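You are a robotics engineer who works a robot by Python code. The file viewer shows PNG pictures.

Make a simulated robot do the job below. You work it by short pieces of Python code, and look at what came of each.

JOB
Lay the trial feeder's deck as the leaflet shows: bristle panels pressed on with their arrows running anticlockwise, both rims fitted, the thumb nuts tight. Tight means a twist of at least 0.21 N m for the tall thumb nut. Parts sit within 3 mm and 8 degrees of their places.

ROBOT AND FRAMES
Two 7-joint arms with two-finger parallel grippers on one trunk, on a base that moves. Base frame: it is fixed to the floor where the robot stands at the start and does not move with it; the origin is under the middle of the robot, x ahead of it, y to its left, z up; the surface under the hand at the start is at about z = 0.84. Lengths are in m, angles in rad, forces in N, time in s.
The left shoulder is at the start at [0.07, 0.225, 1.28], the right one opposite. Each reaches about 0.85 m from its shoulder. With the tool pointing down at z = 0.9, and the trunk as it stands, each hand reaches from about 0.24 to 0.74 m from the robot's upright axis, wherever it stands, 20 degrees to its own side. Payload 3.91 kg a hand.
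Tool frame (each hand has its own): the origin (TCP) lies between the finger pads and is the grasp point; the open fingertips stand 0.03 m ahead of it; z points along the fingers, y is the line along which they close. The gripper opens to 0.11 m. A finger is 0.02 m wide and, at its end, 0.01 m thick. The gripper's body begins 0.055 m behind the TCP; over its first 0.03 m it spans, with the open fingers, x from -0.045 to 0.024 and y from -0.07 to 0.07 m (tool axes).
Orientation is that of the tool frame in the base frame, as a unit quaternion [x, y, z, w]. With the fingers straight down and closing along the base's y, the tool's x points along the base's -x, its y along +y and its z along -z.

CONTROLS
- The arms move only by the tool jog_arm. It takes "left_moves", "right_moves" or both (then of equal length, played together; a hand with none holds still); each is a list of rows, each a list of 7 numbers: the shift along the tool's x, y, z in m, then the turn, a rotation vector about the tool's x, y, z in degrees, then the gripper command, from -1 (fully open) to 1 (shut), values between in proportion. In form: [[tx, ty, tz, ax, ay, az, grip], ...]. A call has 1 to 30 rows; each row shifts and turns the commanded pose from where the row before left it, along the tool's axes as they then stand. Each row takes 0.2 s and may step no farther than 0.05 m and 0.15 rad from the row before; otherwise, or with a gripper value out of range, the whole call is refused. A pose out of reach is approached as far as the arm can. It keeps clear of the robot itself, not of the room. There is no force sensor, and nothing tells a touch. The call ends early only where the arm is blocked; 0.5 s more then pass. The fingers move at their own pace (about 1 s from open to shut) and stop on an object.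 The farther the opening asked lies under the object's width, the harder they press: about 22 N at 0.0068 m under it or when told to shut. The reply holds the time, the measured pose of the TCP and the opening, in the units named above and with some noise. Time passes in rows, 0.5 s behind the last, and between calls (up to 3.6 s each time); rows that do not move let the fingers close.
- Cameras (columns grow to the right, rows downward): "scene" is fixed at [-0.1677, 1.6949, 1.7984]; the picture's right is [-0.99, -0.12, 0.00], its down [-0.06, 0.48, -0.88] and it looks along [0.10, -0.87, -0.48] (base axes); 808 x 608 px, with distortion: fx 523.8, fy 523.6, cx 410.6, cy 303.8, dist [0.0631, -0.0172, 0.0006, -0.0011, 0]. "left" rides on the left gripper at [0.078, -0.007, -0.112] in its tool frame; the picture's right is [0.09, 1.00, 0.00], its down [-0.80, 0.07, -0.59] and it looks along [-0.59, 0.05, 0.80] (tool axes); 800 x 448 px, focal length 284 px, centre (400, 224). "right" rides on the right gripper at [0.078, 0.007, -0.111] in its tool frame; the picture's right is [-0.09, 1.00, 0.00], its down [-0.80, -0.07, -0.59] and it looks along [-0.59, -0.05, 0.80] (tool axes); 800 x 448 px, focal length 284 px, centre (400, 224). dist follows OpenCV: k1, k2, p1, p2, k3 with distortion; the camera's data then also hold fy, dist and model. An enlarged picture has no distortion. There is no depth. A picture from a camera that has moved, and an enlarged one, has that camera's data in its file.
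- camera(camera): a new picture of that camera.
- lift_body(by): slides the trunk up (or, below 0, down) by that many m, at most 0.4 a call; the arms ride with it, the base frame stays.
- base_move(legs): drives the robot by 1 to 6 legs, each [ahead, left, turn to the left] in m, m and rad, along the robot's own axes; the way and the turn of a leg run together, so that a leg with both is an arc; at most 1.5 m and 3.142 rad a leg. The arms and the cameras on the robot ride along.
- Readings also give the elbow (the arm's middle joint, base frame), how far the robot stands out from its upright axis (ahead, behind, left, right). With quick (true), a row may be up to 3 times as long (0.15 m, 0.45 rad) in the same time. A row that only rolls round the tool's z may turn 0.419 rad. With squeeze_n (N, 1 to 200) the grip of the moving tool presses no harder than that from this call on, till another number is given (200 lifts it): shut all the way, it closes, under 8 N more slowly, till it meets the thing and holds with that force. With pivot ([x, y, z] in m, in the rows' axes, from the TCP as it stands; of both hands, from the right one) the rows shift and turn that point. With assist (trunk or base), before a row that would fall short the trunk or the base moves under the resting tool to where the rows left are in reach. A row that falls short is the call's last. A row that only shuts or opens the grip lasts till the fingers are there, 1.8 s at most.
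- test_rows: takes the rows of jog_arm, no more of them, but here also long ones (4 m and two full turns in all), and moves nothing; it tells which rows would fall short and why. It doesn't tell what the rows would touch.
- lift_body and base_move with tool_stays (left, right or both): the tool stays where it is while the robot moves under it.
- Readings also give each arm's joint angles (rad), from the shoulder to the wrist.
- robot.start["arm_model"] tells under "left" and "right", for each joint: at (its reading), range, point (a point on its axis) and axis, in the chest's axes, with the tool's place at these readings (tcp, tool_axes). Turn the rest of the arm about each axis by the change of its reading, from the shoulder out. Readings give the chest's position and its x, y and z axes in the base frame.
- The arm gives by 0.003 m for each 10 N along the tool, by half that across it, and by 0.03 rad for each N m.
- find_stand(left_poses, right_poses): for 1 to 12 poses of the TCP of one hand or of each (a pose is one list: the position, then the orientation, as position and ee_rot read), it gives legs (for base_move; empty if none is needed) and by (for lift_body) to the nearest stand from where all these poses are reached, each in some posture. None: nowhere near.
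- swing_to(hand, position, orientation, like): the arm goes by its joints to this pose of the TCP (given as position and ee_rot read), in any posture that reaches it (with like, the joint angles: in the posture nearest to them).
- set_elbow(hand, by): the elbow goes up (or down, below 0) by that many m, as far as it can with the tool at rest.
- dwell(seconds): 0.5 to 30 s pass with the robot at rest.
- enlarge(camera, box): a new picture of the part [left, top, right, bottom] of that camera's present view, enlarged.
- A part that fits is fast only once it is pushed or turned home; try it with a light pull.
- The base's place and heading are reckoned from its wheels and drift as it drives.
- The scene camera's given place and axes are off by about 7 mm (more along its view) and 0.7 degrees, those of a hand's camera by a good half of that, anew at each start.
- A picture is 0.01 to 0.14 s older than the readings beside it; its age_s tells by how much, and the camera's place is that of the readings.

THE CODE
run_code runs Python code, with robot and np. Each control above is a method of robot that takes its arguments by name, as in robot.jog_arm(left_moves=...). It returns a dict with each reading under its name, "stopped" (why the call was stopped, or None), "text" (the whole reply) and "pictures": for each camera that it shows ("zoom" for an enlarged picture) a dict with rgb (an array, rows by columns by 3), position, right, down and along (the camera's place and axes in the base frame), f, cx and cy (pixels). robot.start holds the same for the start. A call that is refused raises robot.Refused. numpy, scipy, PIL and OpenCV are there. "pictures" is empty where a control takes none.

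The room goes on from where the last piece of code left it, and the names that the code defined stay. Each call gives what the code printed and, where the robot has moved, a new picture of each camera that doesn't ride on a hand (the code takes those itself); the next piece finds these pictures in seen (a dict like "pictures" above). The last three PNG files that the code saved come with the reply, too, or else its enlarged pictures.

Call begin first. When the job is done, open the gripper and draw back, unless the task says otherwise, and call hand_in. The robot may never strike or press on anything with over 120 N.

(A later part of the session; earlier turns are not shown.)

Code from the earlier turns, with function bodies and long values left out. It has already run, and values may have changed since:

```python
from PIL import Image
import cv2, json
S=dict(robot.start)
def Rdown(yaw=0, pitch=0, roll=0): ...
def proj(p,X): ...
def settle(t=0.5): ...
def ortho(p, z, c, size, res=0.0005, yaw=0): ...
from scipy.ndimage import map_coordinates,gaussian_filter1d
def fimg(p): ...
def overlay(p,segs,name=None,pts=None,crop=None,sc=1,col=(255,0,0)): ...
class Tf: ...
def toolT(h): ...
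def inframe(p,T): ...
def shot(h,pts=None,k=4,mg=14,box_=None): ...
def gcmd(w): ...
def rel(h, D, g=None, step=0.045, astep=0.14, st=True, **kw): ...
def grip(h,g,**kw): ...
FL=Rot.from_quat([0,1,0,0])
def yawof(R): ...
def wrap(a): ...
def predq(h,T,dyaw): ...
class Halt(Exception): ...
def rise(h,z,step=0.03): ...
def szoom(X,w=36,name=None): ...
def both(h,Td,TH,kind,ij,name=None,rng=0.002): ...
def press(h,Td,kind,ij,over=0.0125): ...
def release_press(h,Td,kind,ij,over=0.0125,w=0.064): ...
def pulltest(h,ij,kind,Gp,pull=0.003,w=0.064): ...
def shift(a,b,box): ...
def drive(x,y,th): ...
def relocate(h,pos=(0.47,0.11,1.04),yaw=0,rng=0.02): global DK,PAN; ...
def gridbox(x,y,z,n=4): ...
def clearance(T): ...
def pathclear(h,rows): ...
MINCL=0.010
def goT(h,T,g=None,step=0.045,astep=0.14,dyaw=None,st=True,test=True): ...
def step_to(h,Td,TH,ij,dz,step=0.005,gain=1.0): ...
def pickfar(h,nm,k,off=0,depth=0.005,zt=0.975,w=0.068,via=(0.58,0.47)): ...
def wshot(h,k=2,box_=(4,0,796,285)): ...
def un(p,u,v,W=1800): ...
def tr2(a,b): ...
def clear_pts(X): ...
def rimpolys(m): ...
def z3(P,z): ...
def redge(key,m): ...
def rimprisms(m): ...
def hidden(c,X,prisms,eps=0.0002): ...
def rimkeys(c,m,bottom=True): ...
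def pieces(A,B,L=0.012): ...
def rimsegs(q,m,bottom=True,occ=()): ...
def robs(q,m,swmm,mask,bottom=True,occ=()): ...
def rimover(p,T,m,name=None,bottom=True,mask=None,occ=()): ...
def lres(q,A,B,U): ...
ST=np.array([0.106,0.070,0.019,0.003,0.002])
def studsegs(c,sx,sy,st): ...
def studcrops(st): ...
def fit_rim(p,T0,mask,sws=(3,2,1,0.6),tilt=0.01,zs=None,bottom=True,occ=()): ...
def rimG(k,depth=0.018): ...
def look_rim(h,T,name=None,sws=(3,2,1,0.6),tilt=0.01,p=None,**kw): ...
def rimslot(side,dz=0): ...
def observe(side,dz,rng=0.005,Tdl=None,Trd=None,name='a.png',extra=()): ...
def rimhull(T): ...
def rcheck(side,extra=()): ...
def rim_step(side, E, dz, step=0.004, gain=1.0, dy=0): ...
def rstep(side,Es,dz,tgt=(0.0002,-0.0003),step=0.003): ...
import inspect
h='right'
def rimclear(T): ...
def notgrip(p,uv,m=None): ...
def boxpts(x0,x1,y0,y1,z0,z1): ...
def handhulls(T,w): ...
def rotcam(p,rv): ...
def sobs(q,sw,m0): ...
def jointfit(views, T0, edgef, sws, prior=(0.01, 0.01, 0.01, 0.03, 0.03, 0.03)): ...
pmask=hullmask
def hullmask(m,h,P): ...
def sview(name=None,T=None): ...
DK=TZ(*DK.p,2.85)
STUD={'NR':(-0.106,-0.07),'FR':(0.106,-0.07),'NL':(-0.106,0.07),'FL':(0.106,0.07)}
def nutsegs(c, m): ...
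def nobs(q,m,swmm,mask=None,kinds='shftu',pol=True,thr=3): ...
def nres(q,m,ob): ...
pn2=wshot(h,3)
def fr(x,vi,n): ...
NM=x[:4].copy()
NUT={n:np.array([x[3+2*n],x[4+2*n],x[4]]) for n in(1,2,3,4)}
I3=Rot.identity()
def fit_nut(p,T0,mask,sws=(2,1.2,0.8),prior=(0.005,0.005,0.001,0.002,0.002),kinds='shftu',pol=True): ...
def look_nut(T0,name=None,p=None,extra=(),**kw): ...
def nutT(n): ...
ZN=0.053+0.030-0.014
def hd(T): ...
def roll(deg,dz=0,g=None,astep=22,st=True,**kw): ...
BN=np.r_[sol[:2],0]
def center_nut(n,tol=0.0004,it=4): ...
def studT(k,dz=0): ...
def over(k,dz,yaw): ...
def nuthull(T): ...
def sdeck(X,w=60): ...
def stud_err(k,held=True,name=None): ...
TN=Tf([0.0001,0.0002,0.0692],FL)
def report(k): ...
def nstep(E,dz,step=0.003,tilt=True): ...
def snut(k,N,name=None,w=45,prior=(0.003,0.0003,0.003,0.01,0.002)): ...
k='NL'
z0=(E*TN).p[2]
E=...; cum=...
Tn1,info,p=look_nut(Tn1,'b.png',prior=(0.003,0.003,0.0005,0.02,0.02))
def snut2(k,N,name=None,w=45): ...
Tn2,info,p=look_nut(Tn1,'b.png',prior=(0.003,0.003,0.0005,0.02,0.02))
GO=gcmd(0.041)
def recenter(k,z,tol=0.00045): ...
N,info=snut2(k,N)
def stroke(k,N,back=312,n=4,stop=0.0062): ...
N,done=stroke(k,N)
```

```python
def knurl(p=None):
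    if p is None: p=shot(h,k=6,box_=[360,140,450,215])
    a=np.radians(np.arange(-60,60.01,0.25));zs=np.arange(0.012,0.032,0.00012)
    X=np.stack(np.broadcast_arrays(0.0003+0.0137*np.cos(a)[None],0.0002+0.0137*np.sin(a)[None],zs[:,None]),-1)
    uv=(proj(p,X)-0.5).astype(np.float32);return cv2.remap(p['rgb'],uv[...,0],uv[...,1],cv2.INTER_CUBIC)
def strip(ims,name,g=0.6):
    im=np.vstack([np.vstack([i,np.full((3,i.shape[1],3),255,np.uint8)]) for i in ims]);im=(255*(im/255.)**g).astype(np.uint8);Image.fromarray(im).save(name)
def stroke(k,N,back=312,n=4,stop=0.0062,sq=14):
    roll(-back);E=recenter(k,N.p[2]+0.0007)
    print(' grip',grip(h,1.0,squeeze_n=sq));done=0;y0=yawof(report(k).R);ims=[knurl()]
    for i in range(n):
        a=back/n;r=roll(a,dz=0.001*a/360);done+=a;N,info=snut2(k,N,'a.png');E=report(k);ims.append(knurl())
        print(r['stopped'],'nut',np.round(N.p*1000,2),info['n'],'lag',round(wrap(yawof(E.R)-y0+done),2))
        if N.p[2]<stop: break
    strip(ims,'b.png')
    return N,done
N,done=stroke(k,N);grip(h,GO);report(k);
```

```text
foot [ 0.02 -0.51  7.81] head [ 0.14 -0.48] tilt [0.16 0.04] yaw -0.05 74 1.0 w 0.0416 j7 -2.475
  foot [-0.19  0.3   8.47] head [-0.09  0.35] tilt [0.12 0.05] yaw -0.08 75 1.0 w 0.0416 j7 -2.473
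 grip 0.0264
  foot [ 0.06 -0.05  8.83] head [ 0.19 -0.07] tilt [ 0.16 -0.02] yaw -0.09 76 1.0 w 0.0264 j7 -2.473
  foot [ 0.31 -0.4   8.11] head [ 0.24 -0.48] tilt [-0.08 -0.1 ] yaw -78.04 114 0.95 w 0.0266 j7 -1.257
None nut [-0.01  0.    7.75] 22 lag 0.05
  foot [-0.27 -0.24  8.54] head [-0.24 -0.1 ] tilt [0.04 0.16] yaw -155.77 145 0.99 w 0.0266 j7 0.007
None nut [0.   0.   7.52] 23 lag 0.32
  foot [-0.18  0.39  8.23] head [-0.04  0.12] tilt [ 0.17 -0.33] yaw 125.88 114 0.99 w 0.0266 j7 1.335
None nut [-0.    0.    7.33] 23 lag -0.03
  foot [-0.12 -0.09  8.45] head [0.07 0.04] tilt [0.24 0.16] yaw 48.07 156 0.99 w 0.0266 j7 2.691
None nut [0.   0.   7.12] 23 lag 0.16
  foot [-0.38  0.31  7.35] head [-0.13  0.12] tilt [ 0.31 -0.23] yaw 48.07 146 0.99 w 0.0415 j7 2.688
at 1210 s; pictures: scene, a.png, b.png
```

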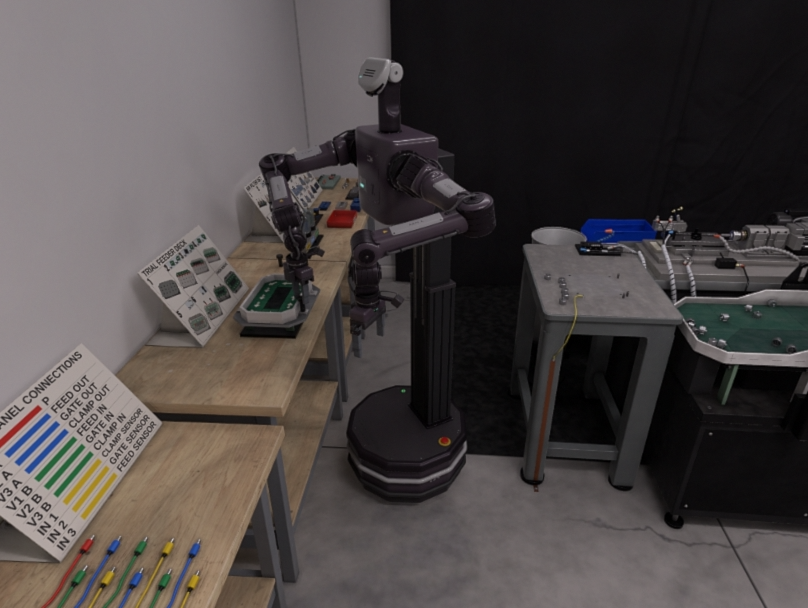

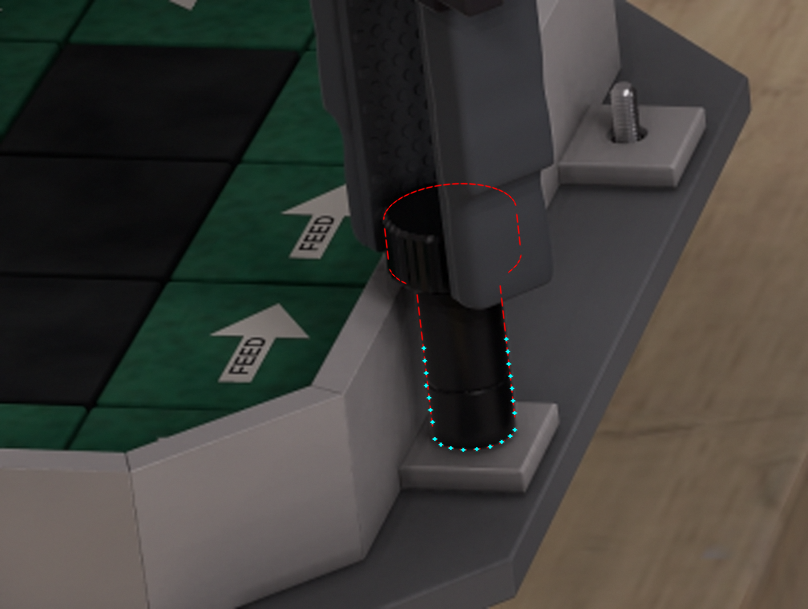

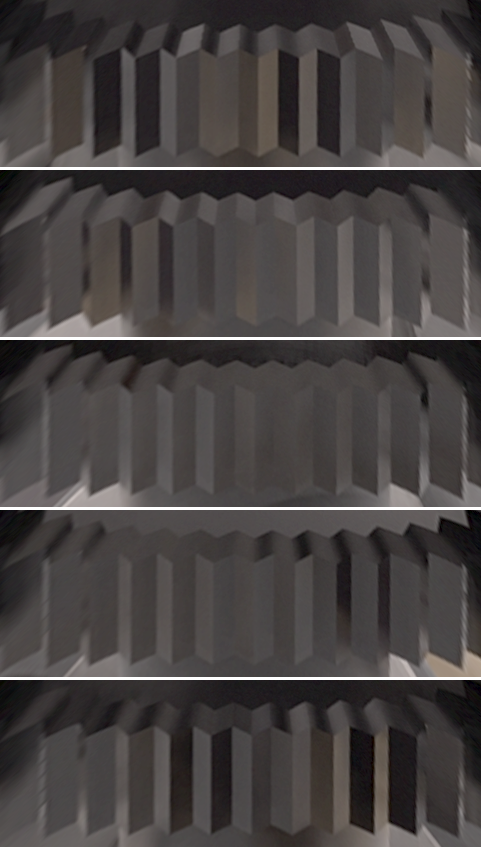

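```python
N,done=stroke(k,N,n=6,stop=0.0055);grip(h,GO);report(k);
```

```text
foot [0.29 0.55 7.1 ] head [0.17 0.67] tilt [-0.15  0.14] yaw -0.08 79 1.0 w 0.0415 j7 -2.459
  foot [ 0.27 -0.48  7.52] head [ 0.15 -0.36] tilt [-0.15  0.15] yaw -0.1 77 1.0 w 0.0415 j7 -2.457
 grip 0.0271
  foot [ 0.23 -0.05  7.46] head [ 0.14 -0.14] tilt [-0.11 -0.11] yaw -0.11 77 1.0 w 0.0271 j7 -2.457
  foot [ 0.58 -0.14  6.9 ] head [0.57 0.12] tilt [-0.01  0.31] yaw -51.94 84 0.99 w 0.0271 j7 -1.662
None nut [-0.    0.    6.96] 23 lag 0.17
  foot [-0.03 -0.41  7.26] head [-0.01 -0.21] tilt [0.01 0.24] yaw -103.96 151 0.97 w 0.0271 j7 -0.838
None nut [-0.01  0.    6.82] 23 lag 0.15
  foot [-0.35 -0.17  7.2 ] head [-0.26 -0.11] tilt [0.11 0.08] yaw -156.18 145 1.0 w 0.0271 j7 0.014
None nut [-0.   0.   6.7] 23 lag -0.07
  foot [-0.3   0.21  7.12] head [-0.21  0.04] tilt [ 0.11 -0.21] yaw 151.86 103 0.99 w 0.0271 j7 0.883
None nut [-0.03 -0.    6.64] 23 lag -0.03
  foot [ 0.28 -1.4   7.21] head [ 0.27 -1.27] tilt [-0.02  0.15] yaw 99.83 146 0.9 w 0.0265 j7 1.798
None nut [0.   0.   6.57] 23 lag -0.06
  foot [-0.01  0.01  7.71] head [0.07 0.05] tilt [0.09 0.05] yaw 48.22 141 0.99 w 0.0268 j7 2.697
None nut [0.   0.   6.52] 23 lag 0.33
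  foot [-0.52 -0.66  8.05] head [-0.44 -0.55] tilt [0.11 0.13] yaw 48.23 142 0.99 w 0.0407 j7 2.697
at 1229 s; pictures: scene, a.png, b.png
```

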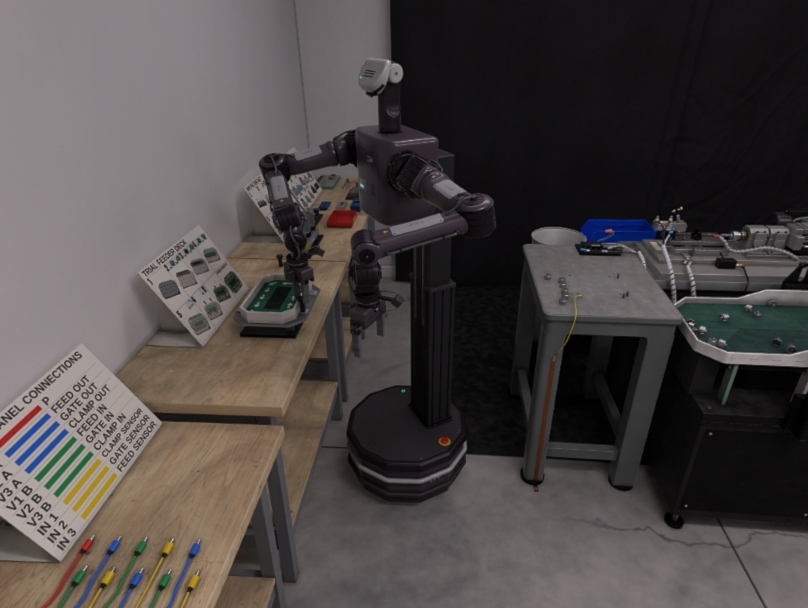

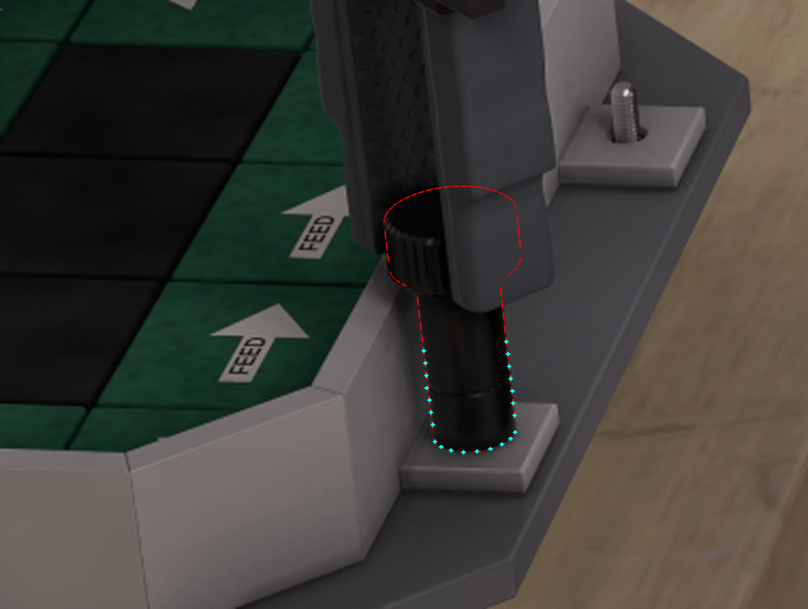

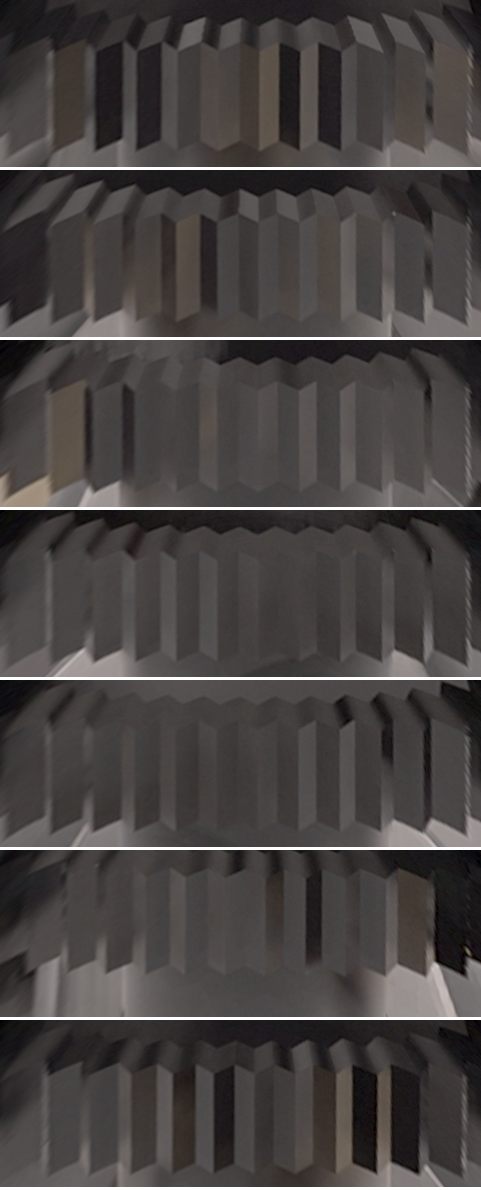

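```python
def kshift(a,b):
    # shift of the knurl from strip a to strip b, in degrees (tool frame)
    def prof(i):
        g=i[75:125].astype(np.float32).mean((0,2));return np.abs(gaussian_filter1d(g,1.5,order=1))**0.5
    A=prof(a)[90:390];B=prof(b);A=A-A.mean()
    c=np.array([A@(B[90+s:390+s]-B[90+s:390+s].mean()) for s in range(-11,12)]);j=1+np.argmax(c[1:-1])
    return (j-11+0.5*(c[j-1]-c[j+1])/(c[j-1]-2*c[j]+c[j+1]))*0.25
def yawm(k):
    Td,E,info=stud_err(k);return yawof(E.R),E
def twist_probe(k,steps,sq=22,close=True):
    if close:
        ya,_=yawm(k);w=grip(h,1.0,squeeze_n=sq);print('grip',w,'yaw moved',round(yawm(k)[0]-ya,2))
    y0,E0=yawm(k);ims=[knurl()];cum=0;ks=0;out=[]
    for a in steps:
        roll(a,st=False);cum+=a;yr=yawof(toolT(h).R);y,E=yawm(k);ims.append(knurl());ks+=kshift(ims[-2],ims[-1])
        lag=wrap(y-y0+cum);out.append((cum,lag,ks))
        print('cmd %.2f tool %.2f lag %.2f (%.2f Nm) knurl in hand %.2f nut %.2f | shift'%(cum,cum-lag,lag,np.radians(lag)/0.03,ks,cum-lag+ks),np.round(((E*TN).ap([0,0,0.047])-(E0*TN).ap([0,0,0.047]))*1000,2),S[h+'_gripper_width'],round(S['right_joint angles'][6],3),round(yr,2))
    strip(ims[:11],'b.png');return out
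roll(-45);roll(4);recenter(k,0.0068)
y0,_=yawm(k)
for i in range(4):
    roll(0.5,st=False);print('free',round(wrap(yawm(k)[0]-y0+0.5*(i+1)),3))
o=twist_probe(k,[0.5]*8)
```

```text
foot [-0.43 -0.06  7.65] head [-0.27 -0.  ] tilt [0.2  0.07] yaw 89.12 151 0.9 w 0.0407 j7 2.023
free 0.015
free -0.004
free 0.043
free -0.025
grip 0.0266 yaw moved -0.01
cmd 0.50 tool 0.16 lag 0.34 (0.20 Nm) knurl in hand -0.02 nut 0.14 | shift [-0.02  0.01  0.01] 0.0266 2.058 89.76
cmd 1.00 tool 0.32 lag 0.68 (0.39 Nm) knurl in hand -0.01 nut 0.31 | shift [-0.01  0.02 -0.02] 0.0266 2.061 89.51
cmd 1.50 tool 0.82 lag 0.68 (0.40 Nm) knurl in hand -0.02 nut 0.80 | shift [-0.02  0.02 -0.01] 0.0266 2.07 89.03
cmd 2.00 tool 1.49 lag 0.51 (0.30 Nm) knurl in hand -0.04 nut 1.45 | shift [-0.04  0.01 -0.01] 0.0266 2.082 88.38
cmd 2.50 tool 1.81 lag 0.69 (0.40 Nm) knurl in hand -0.03 nut 1.78 | shift [-0.04 -0.01 -0.01] 0.0266 2.086 88.06
cmd 3.00 tool 2.20 lag 0.80 (0.47 Nm) knurl in hand -0.07 nut 2.13 | shift [-0.04  0.    0.  ] 0.0266 2.093 87.73
cmd 3.50 tool 2.58 lag 0.92 (0.54 Nm) knurl in hand -0.08 nut 2.50 | shift [-0.05  0.    0.01] 0.0266 2.1 87.24
cmd 4.00 tool 3.04 lag 0.96 (0.56 Nm) knurl in hand -0.11 nut 2.93 | shift [-0.05  0.01 -0.  ] 0.0266 2.107 86.76
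at 1238 s; pictures: scene, b.png
```

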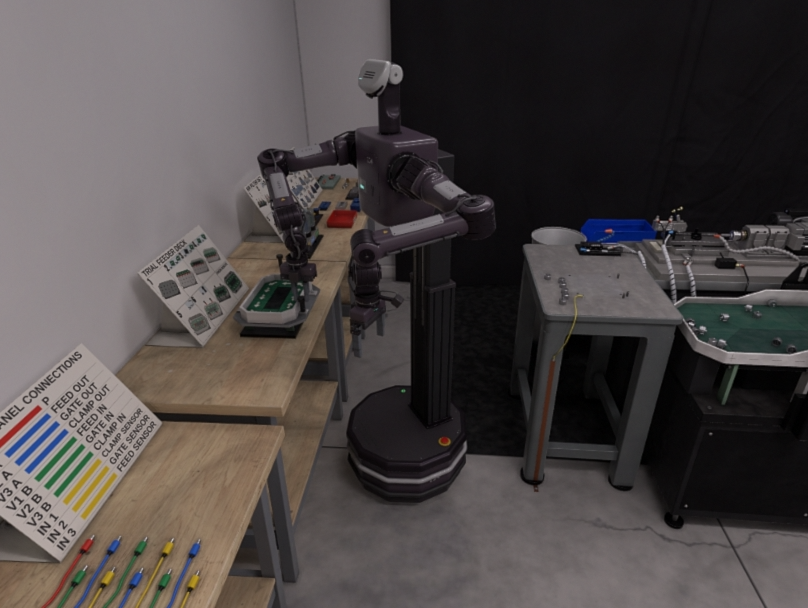

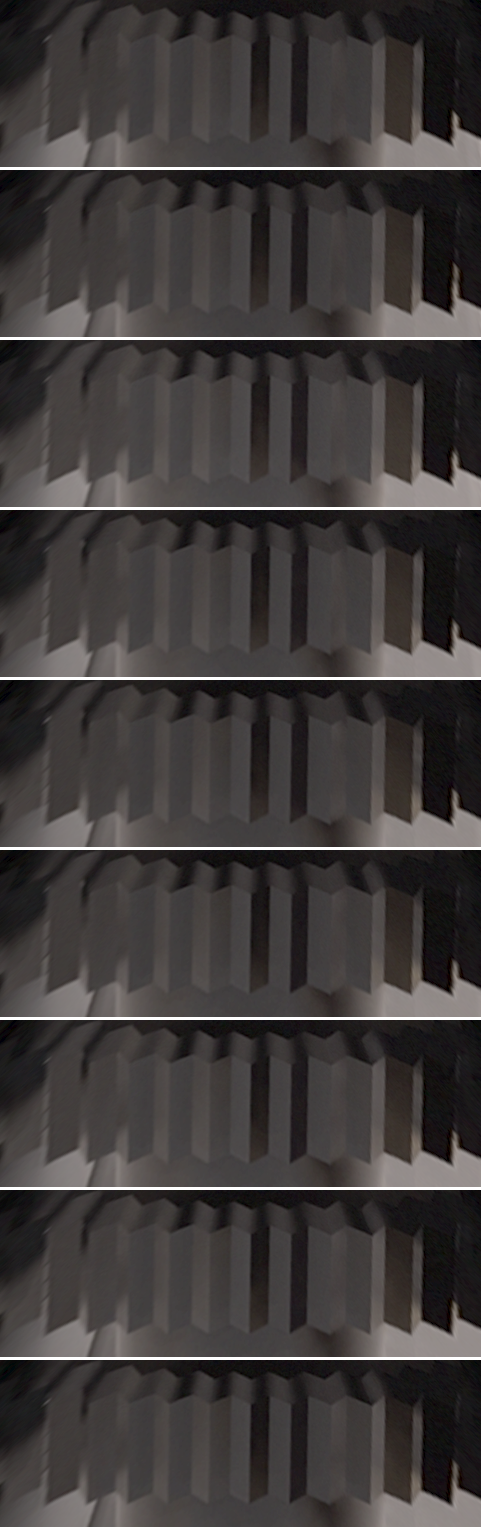

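```python
ya,_=yawm(k);ka=knurl();pa=szoom(DK.ap([*STUD[k],0.04]),45)
settle(2.0);yb,_=yawm(k);kb=knurl();print('after 2 s',round(yb-ya,3),kshift(ka,kb))
grip(h,GO);yc,E=yawm(k);kc=knurl();print('released: tool sprang on by',round(-(yc-yb),3),'knurl in hand',kshift(kb,kc),(E*TN).p*1000)
N,info=snut2(k,N,'a.png');print(N)
strip([ka,kb,kc],'b.png')
```

```text
after 2 s -0.512 0.012739337049424648
released: tool sprang on by 0.503 knurl in hand 2.0588049702346325 [-0.9473 -0.1644  7.4518]
Tf([-0.02 -0.    6.5 ] mm, zyx [-0. -0.  0.] deg)
at 1242 s; pictures: scene, a.png, b.png
```

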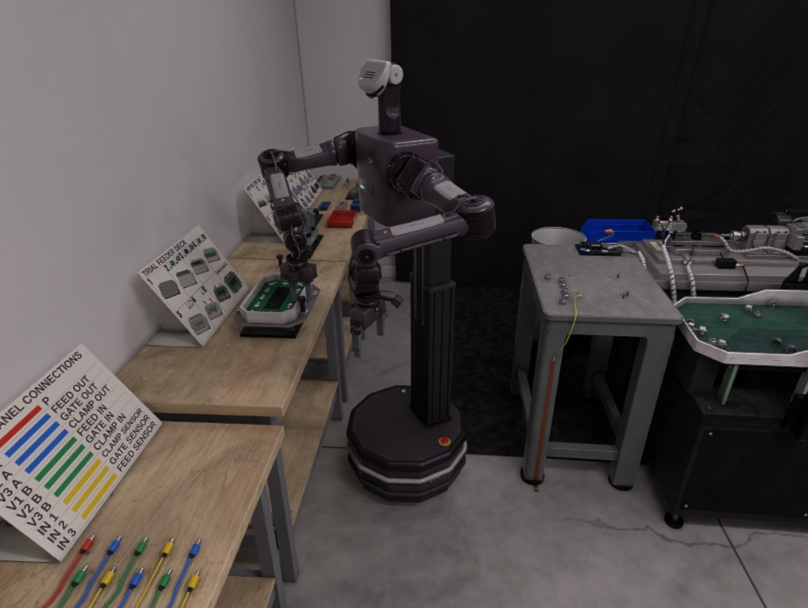

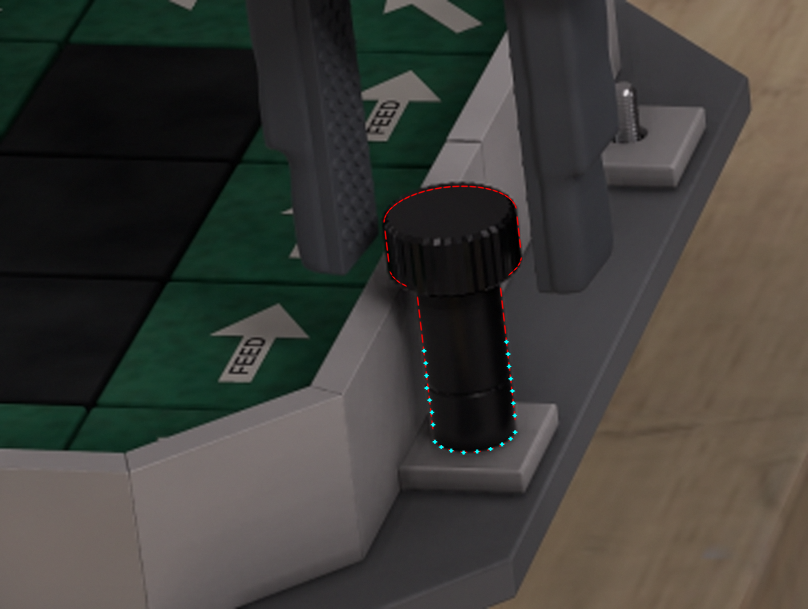

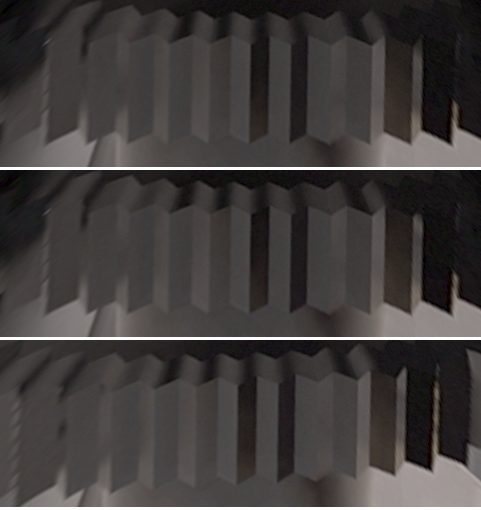

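```python
def twist_static(k,a=1.5,nmax=12,target=0.72,sq=22,wait=2.0):
    ya,_=yawm(k);w=grip(h,1.0,squeeze_n=sq);y0,E0=yawm(k);print('grip',w,'yaw moved',round(y0-ya,2))
    ims=[knurl()];cum=0;ks=0;out=[]
    for i in range(nmax):
        roll(a,st=False);cum+=a;y1,_=yawm(k);settle(wait);y,E=yawm(k);ims.append(knurl());ks+=kshift(ims[-2],ims[-1])
        lag=wrap(y-ya+cum);out.append((cum,lag,ks));sh=(E*TN).ap([0,0,0.047])-(E0*TN).ap([0,0,0.047])
        print('cmd %.1f lag first %.2f settled %.2f (%.2f Nm) knurl in hand %.2f nut %.2f | shift'%(cum,wrap(y1-ya+cum),lag,np.radians(lag)/0.03,ks,cum-lag+ks),np.round(sh*1000,2),S[h+'_gripper_width'])
        if lag>=target or abs(ks)>2.5: break
    strip(ims[-8:],'b.png');return out
recenter(k,0.0068);roll(3)
o=twist_static(k,nmax=8)
```

```text
foot [-0.95 -0.16  7.45] head [-0.71 -0.12] tilt [0.29 0.06] yaw 83.03 132 0.96 w 0.0417 j7 2.122
  foot [-0.47  0.21  6.81] head [-0.23  0.25] tilt [0.29 0.05] yaw 83.04 130 0.96 w 0.0417 j7 2.119
grip 0.0266 yaw moved 0.04
cmd 1.5 lag first 0.66 settled 0.25 (0.15 Nm) knurl in hand -0.45 nut 0.80 | shift [ 0.03 -0.14  0.03] 0.0266
cmd 3.0 lag first 0.80 settled 0.44 (0.26 Nm) knurl in hand -0.50 nut 2.05 | shift [ 0.04 -0.14  0.02] 0.0266
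cmd 4.5 lag first 0.91 settled 0.30 (0.17 Nm) knurl in hand -0.59 nut 3.61 | shift [ 0.06 -0.15  0.03] 0.0266
cmd 6.0 lag first 0.87 settled 0.51 (0.30 Nm) knurl in hand -0.59 nut 4.90 | shift [ 0.06 -0.16  0.03] 0.0266
cmd 7.5 lag first 0.62 settled 0.20 (0.12 Nm) knurl in hand -0.60 nut 6.70 | shift [ 0.09 -0.16  0.04] 0.0266
cmd 9.0 lag first 0.72 settled 0.35 (0.21 Nm) knurl in hand -0.62 nut 8.03 | shift [ 0.08 -0.2   0.13] 0.0266
cmd 10.5 lag first 0.62 settled 0.16 (0.09 Nm) knurl in hand -0.63 nut 9.71 | shift [ 0.11 -0.2   0.08] 0.0267
cmd 12.0 lag first 0.80 settled 0.29 (0.17 Nm) knurl in hand -0.67 nut 11.05 | shift [ 0.1  -0.2   0.12] 0.0267
at 1266 s; pictures: scene, b.png
```

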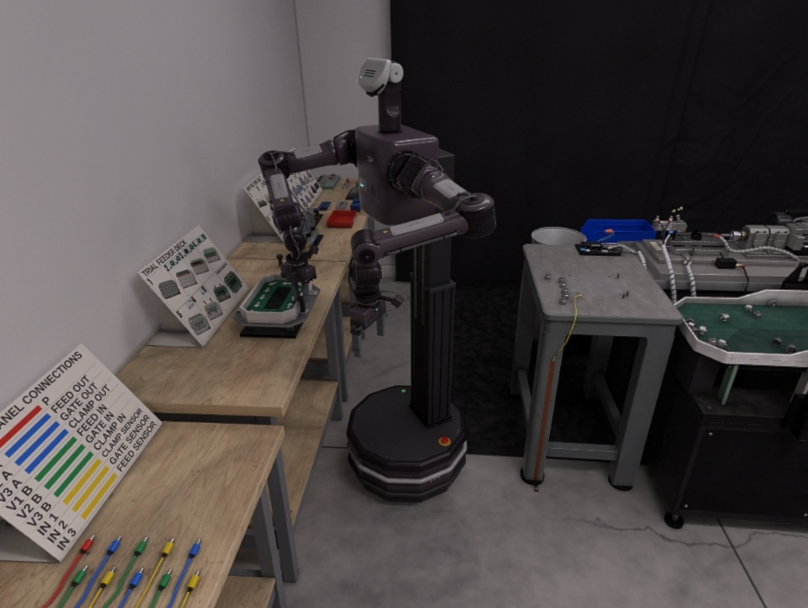

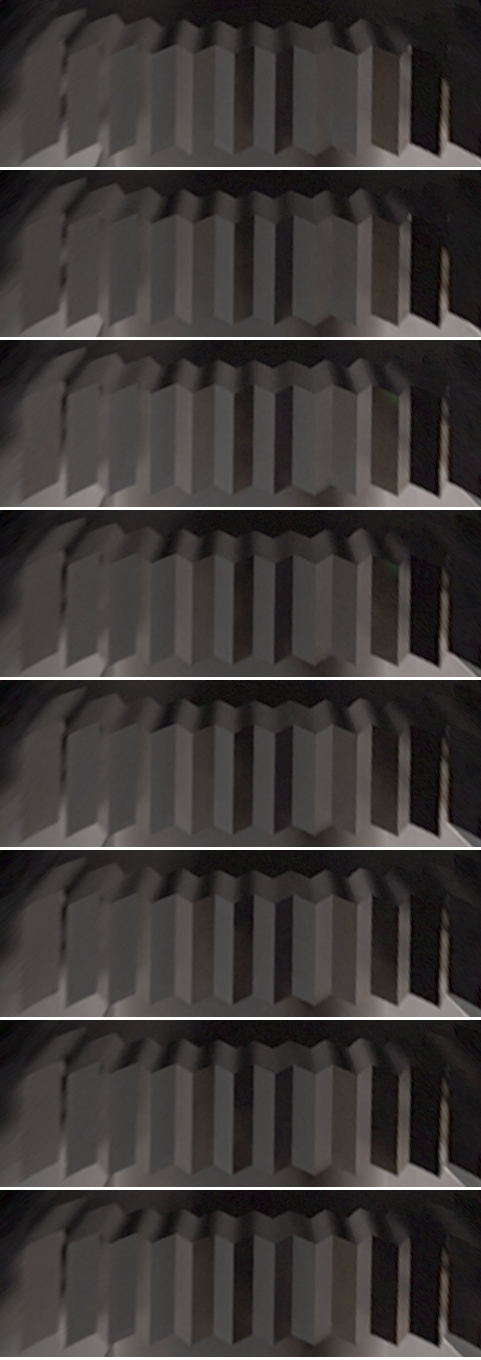

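```python
def kshift(a,b):
    def prof(i):
        g=np.log(i[70:120].astype(np.float32).mean((0,2))+3);d=gaussian_filter1d(g,1.5,order=1);return np.sign(d)*np.abs(d)**0.5
    A=prof(a)[100:400];B=prof(b);ss=np.arange(-26,13)
    c=np.array([A@B[100+s:400+s]/np.linalg.norm(B[100+s:400+s]) for s in ss]);j=1+np.argmax(c[1:-1])
    return (ss[j]+0.5*(c[j-1]-c[j+1])/(c[j-1]-2*c[j]+c[j+1]))*0.25
def twist_on(k,st,a=4,nmax=8,wait=2.0,slip=5):
    # st: dict(ya,cum,ks,im,E0)
    ims=[st['im']];ks0=st['ks']
    for i in range(nmax):
        roll(a,st=False);st['cum']+=a;cum=st['cum'];y1,_=yawm(k);settle(wait);y,E=yawm(k);ims.append(knurl());st['ks']+=kshift(ims[-2],ims[-1]);st['im']=ims[-1];ks=st['ks']
        lag=wrap(y-st['ya']+cum);sh=(E*TN).ap([0,0,0.047])-(st['E0']*TN).ap([0,0,0.047])
        print('cmd %.1f lag first %.2f settled %.2f (%.2f Nm) knurl in hand %.2f nut %.2f | shift'%(cum,wrap(y1-st['ya']+cum),lag,np.radians(lag)/0.03,ks,cum-lag+ks),np.round(sh*1000,2),S[h+'_gripper_width'],round(S['right_joint angles'][6],3))
        if ks<ks0-slip or S['right_joint angles'][6]>2.88: break
    strip(ims[-9:],'b.png')
y,E=yawm(k);st=dict(ya=y+12-0.29,cum=12,ks=-0.67,im=knurl(),E0=E)
twist_on(k,st)
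N,info=snut2(k,N);print(N)
```

```text
cmd 16.0 lag first 0.94 settled 0.41 (0.24 Nm) knurl in hand -0.67 nut 14.91 | shift [ 0.03 -0.08  0.07] 0.0267 2.417
cmd 20.0 lag first 0.67 settled 0.16 (0.09 Nm) knurl in hand -1.26 nut 18.58 | shift [-0.02 -0.19  0.21] 0.0267 2.485
cmd 24.0 lag first 0.92 settled 0.42 (0.24 Nm) knurl in hand -2.64 nut 20.94 | shift [-0.19 -0.46  0.2 ] 0.0267 2.545
cmd 28.0 lag first 0.76 settled 0.29 (0.17 Nm) knurl in hand -5.06 nut 22.65 | shift [-0.56 -0.88  0.26] 0.0267 2.615
cmd 32.0 lag first 0.92 settled 0.55 (0.32 Nm) knurl in hand -7.55 nut 23.90 | shift [-0.64 -0.84  0.25] 0.0266 2.676
Tf([-0.    0.    6.48] mm, zyx [0. 0. 0.] deg)
at 1278 s; pictures: scene, b.png
```

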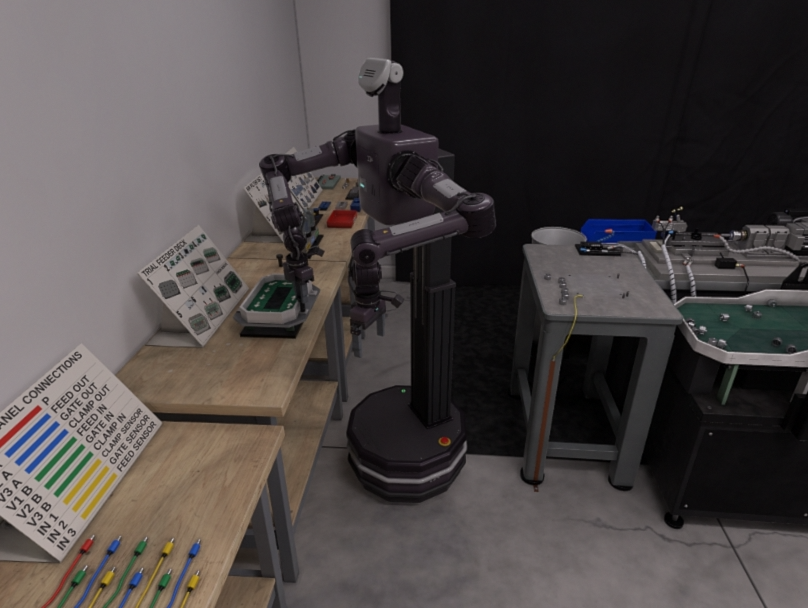

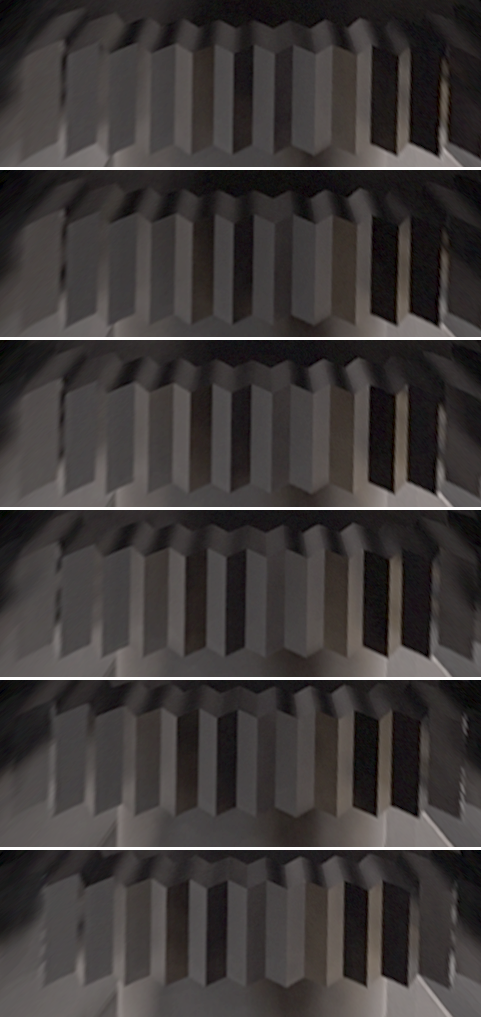

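```python
NL_last=szoom(DK.ap([*STUD[k],0.04]),45)
grip(h,GO);rel(h,Tf([0,0,-0.04],I3),step=0.01)
DONE={'NL':4}
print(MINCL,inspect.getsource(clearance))
for n in(3,2,1):
    print(n,NUT[n],[(yw,round(float(clearance(Tf(NUT[n]+[0,0,ZN],Rdown(yw)))['filter'])*1000)) for yw in(160,183,200,215,230,245,260,273,290)])
# filter bowl seen from above
im=ortho(pn2,0.8425,(0.58,-0.42),(0.24,0.2),0.0003);Image.fromarray(im).save('a.png')
szoom([0.6,-0.45,0.95],110,'b.png');szoom(DK.ap([*STUD[k],0.04]),45,'c.png');
```

```text
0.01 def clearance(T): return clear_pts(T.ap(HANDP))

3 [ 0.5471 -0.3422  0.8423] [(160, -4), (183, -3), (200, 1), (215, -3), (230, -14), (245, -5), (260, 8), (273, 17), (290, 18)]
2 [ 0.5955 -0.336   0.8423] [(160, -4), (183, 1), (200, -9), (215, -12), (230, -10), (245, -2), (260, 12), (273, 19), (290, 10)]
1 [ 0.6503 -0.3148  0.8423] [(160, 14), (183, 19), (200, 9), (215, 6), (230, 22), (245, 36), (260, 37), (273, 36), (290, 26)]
at 1282 s; pictures: scene, a.png, b.png, c.png
```

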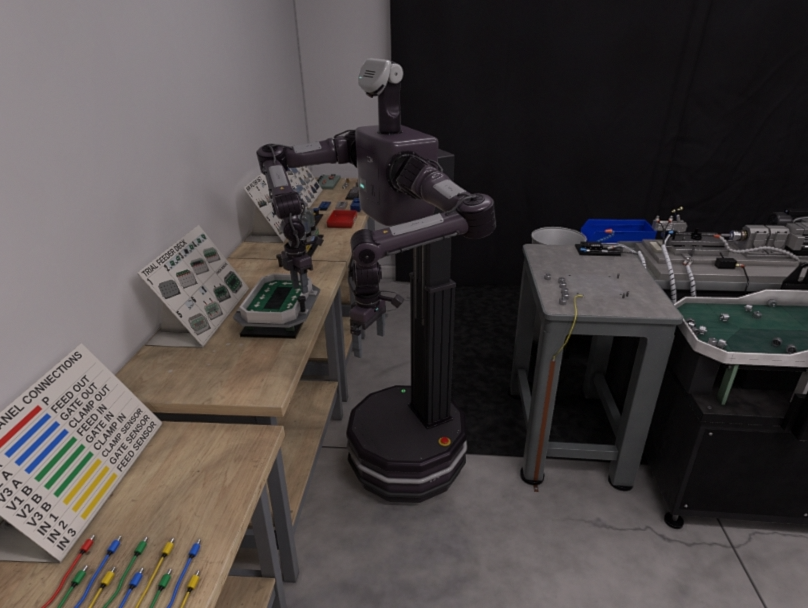

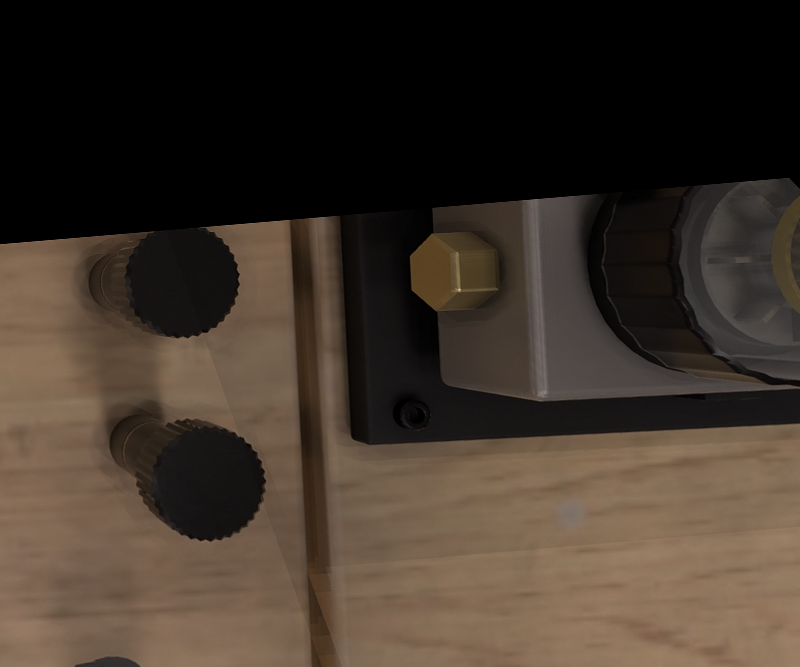

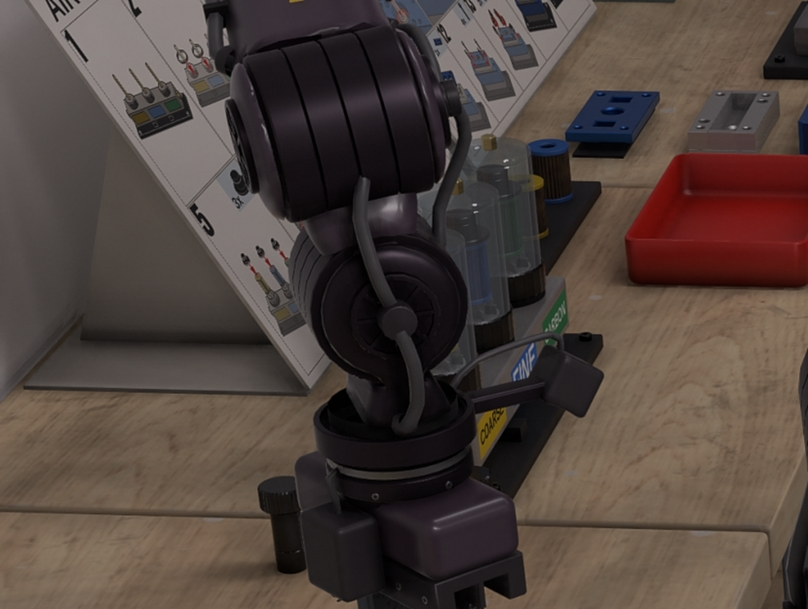

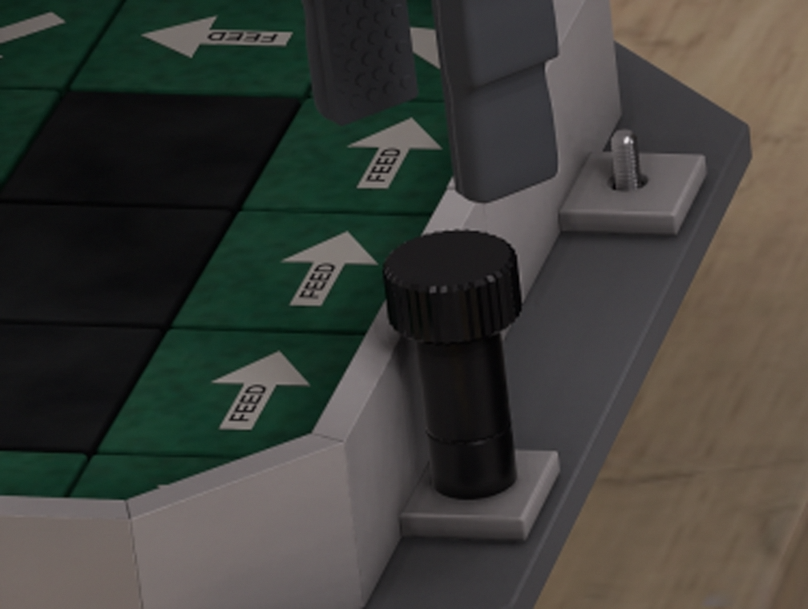

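```python
exec(inspect.getsource(clear_pts).replace("a,b,z=loc([0.55,-0.41,0.84])","a,b,z=loc([0.55,-0.437,0.84])"))
def to_yaw(T,yaw,step=0.03,g=None):
    # yaw is unwrapped so that j7 stays in range: j7 falls as the yaw grows
    d=wrap(yaw-yawof(toolT(h).R));best=None
    for dd in(d,d+360,d-360):
        q,e=predq(h,T,dd)
        if abs(q[6])<2.9 and (best is None or abs(dd)<abs(best)): best=dd
    if best is None: raise Halt('no j7')
    return goT(h,T,g=g,step=step,dyaw=best)
def go(p,yaw,**kw): return to_yaw(Tf(p,Rdown(yaw)),yaw,**kw)
def pick_nut(n,yaw=183):
    global TN
    rise(h,1.02)
    go([0.50,-0.16,1.025],yaw,step=0.04,g=gcmd(0.044))
    go([*NUT[n][:2],0.985],yaw,step=0.03)
    go([*NUT[n][:2],0.945],yaw,step=0.015)
    Tn,info,p=look_nut(toolT(h).inv()*nutT(n),sws=(4,2,1.2,0.8));print(Tn,info)
    e=Tn.ap([0,0,0.047])-BN-[0,0,ZN-0.047]
    if np.hypot(*e[:2])>0.006 or info['n']<30: raise Halt('nut not where expected')
    rel(h,Tf(e,I3),step=0.008)
    Tn=center_nut(n,it=5)
    w=grip(h,1.0,squeeze_n=22);print('width',w)
    Tn1,info,p=look_nut(Tn,'a.png',prior=(0.003,0.003,0.0005,0.02,0.02));print(Tn1,hd(Tn1),info)
    if not 0.025<w<0.028: raise Halt('width')
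    return Tn,Tn1
Tn,Tn1=pick_nut(3)
szoom(NUT[3]+[0,0,0.08],110,'b.png');
```

```text
Tf([  1.66  -0.07 102.  ] mm, zyx [  2.98   0.03 179.87] deg) {'n': 47, 'med': 0.67, 'sd': array([0.11, 0.07, 0.25, 1.45, 1.59])}
  off [ 0.25 -0.95  0.16] 54 0.93
  off [0.37 0.03 0.28] 53 0.78
width 0.0266
Tf([ 1.21  0.33 69.71] mm, zyx [   2.98    0.21 -179.97] deg) [ 1.04  0.34 22.71] {'n': 34, 'med': 0.85, 'sd': array([0.11, 0.07, 0.26, 2.14, 2.47])}
at 1297 s; pictures: scene, a.png, b.png
```

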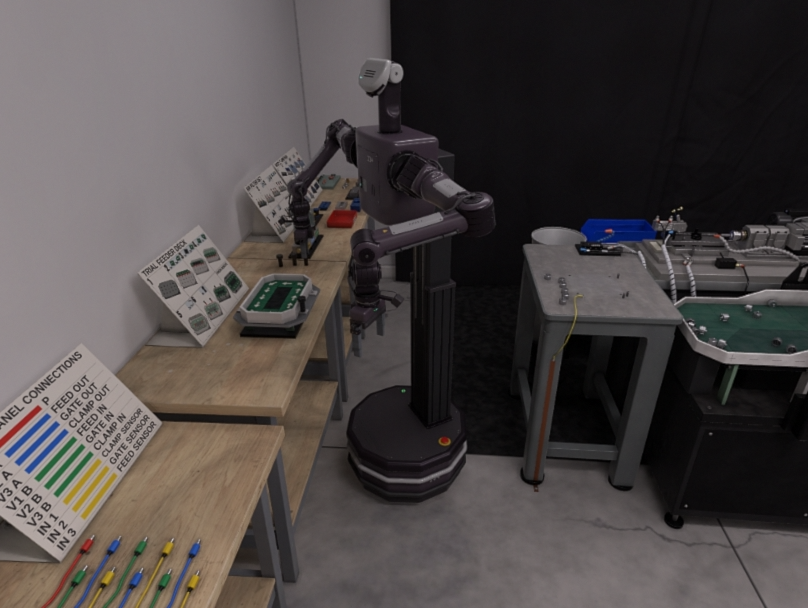

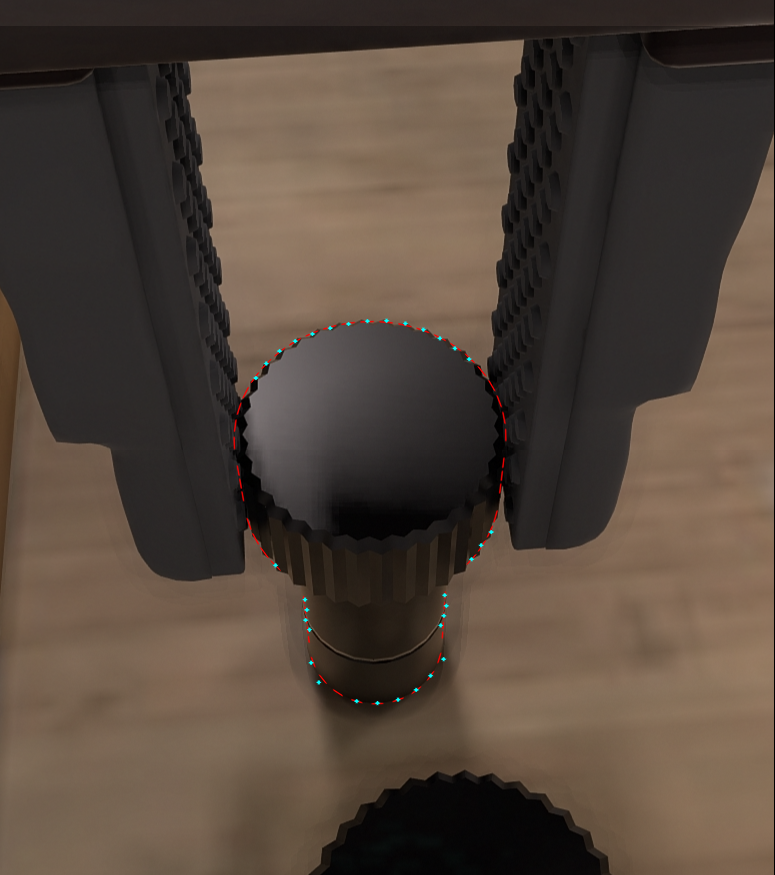

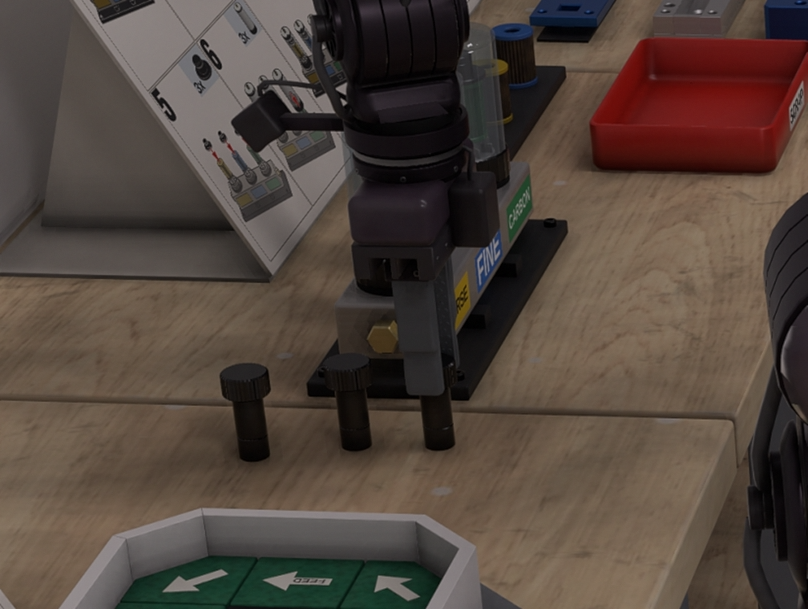

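```python
TN0=Tf([0.0001,0.0002,0.0692],FL)
def carry(k,Tn1,yaw,name='b.png'):
    global TN
    TN=Tf(Tn1.p-[0.0007,0.00007,-0.0006],FL)
    rel(h,Tf([0,0,-0.02],I3),step=0.005)
    rise(h,1.045)
    X=DK.ap([*STUD[k],0]);y0=yawof(toolT(h).R)
    go([(0.52+X[0])/2,-0.14,1.045],y0,step=0.03)
    go([X[0],X[1],1.045],yaw,step=0.03)
    go([X[0],X[1],DK.p[2]+0.052+TN.p[2]],yaw,step=0.01)
    E=report(k);nstep(E,0.05)
    Td,E,info=stud_err(k);print('  foot',np.round((E*TN).p*1000,2))
    T2,info,p=look_nut(Tn1,prior=(0.003,0.003,0.0003,0.02,0.02));print('in hand',T2,info)
    q=inframe(p,Td);im=overlay(q,studsegs(q['position'],*np.sign(STUD[k]),ST))[::-1,::-1];Image.fromarray(im).save(name)
    return E
k='FR';E=carry(k,Tn1,183)
```

```text
foot [-1.16 -1.54 51.67] head [-1.03 -1.63] tilt [ 0.16 -0.1 ] yaw -179.91 94 1.0 w 0.0266 j7 -0.182
  foot [-0.09 -0.11 49.74]
in hand Tf([ 1.3   0.38 69.59] mm, zyx [   2.98    0.21 -179.94] deg) {'n': 34, 'med': 0.81, 'sd': array([0.12, 0.05, 0.24, 1.87, 2.91])}
at 1308 s; pictures: scene, b.png
```

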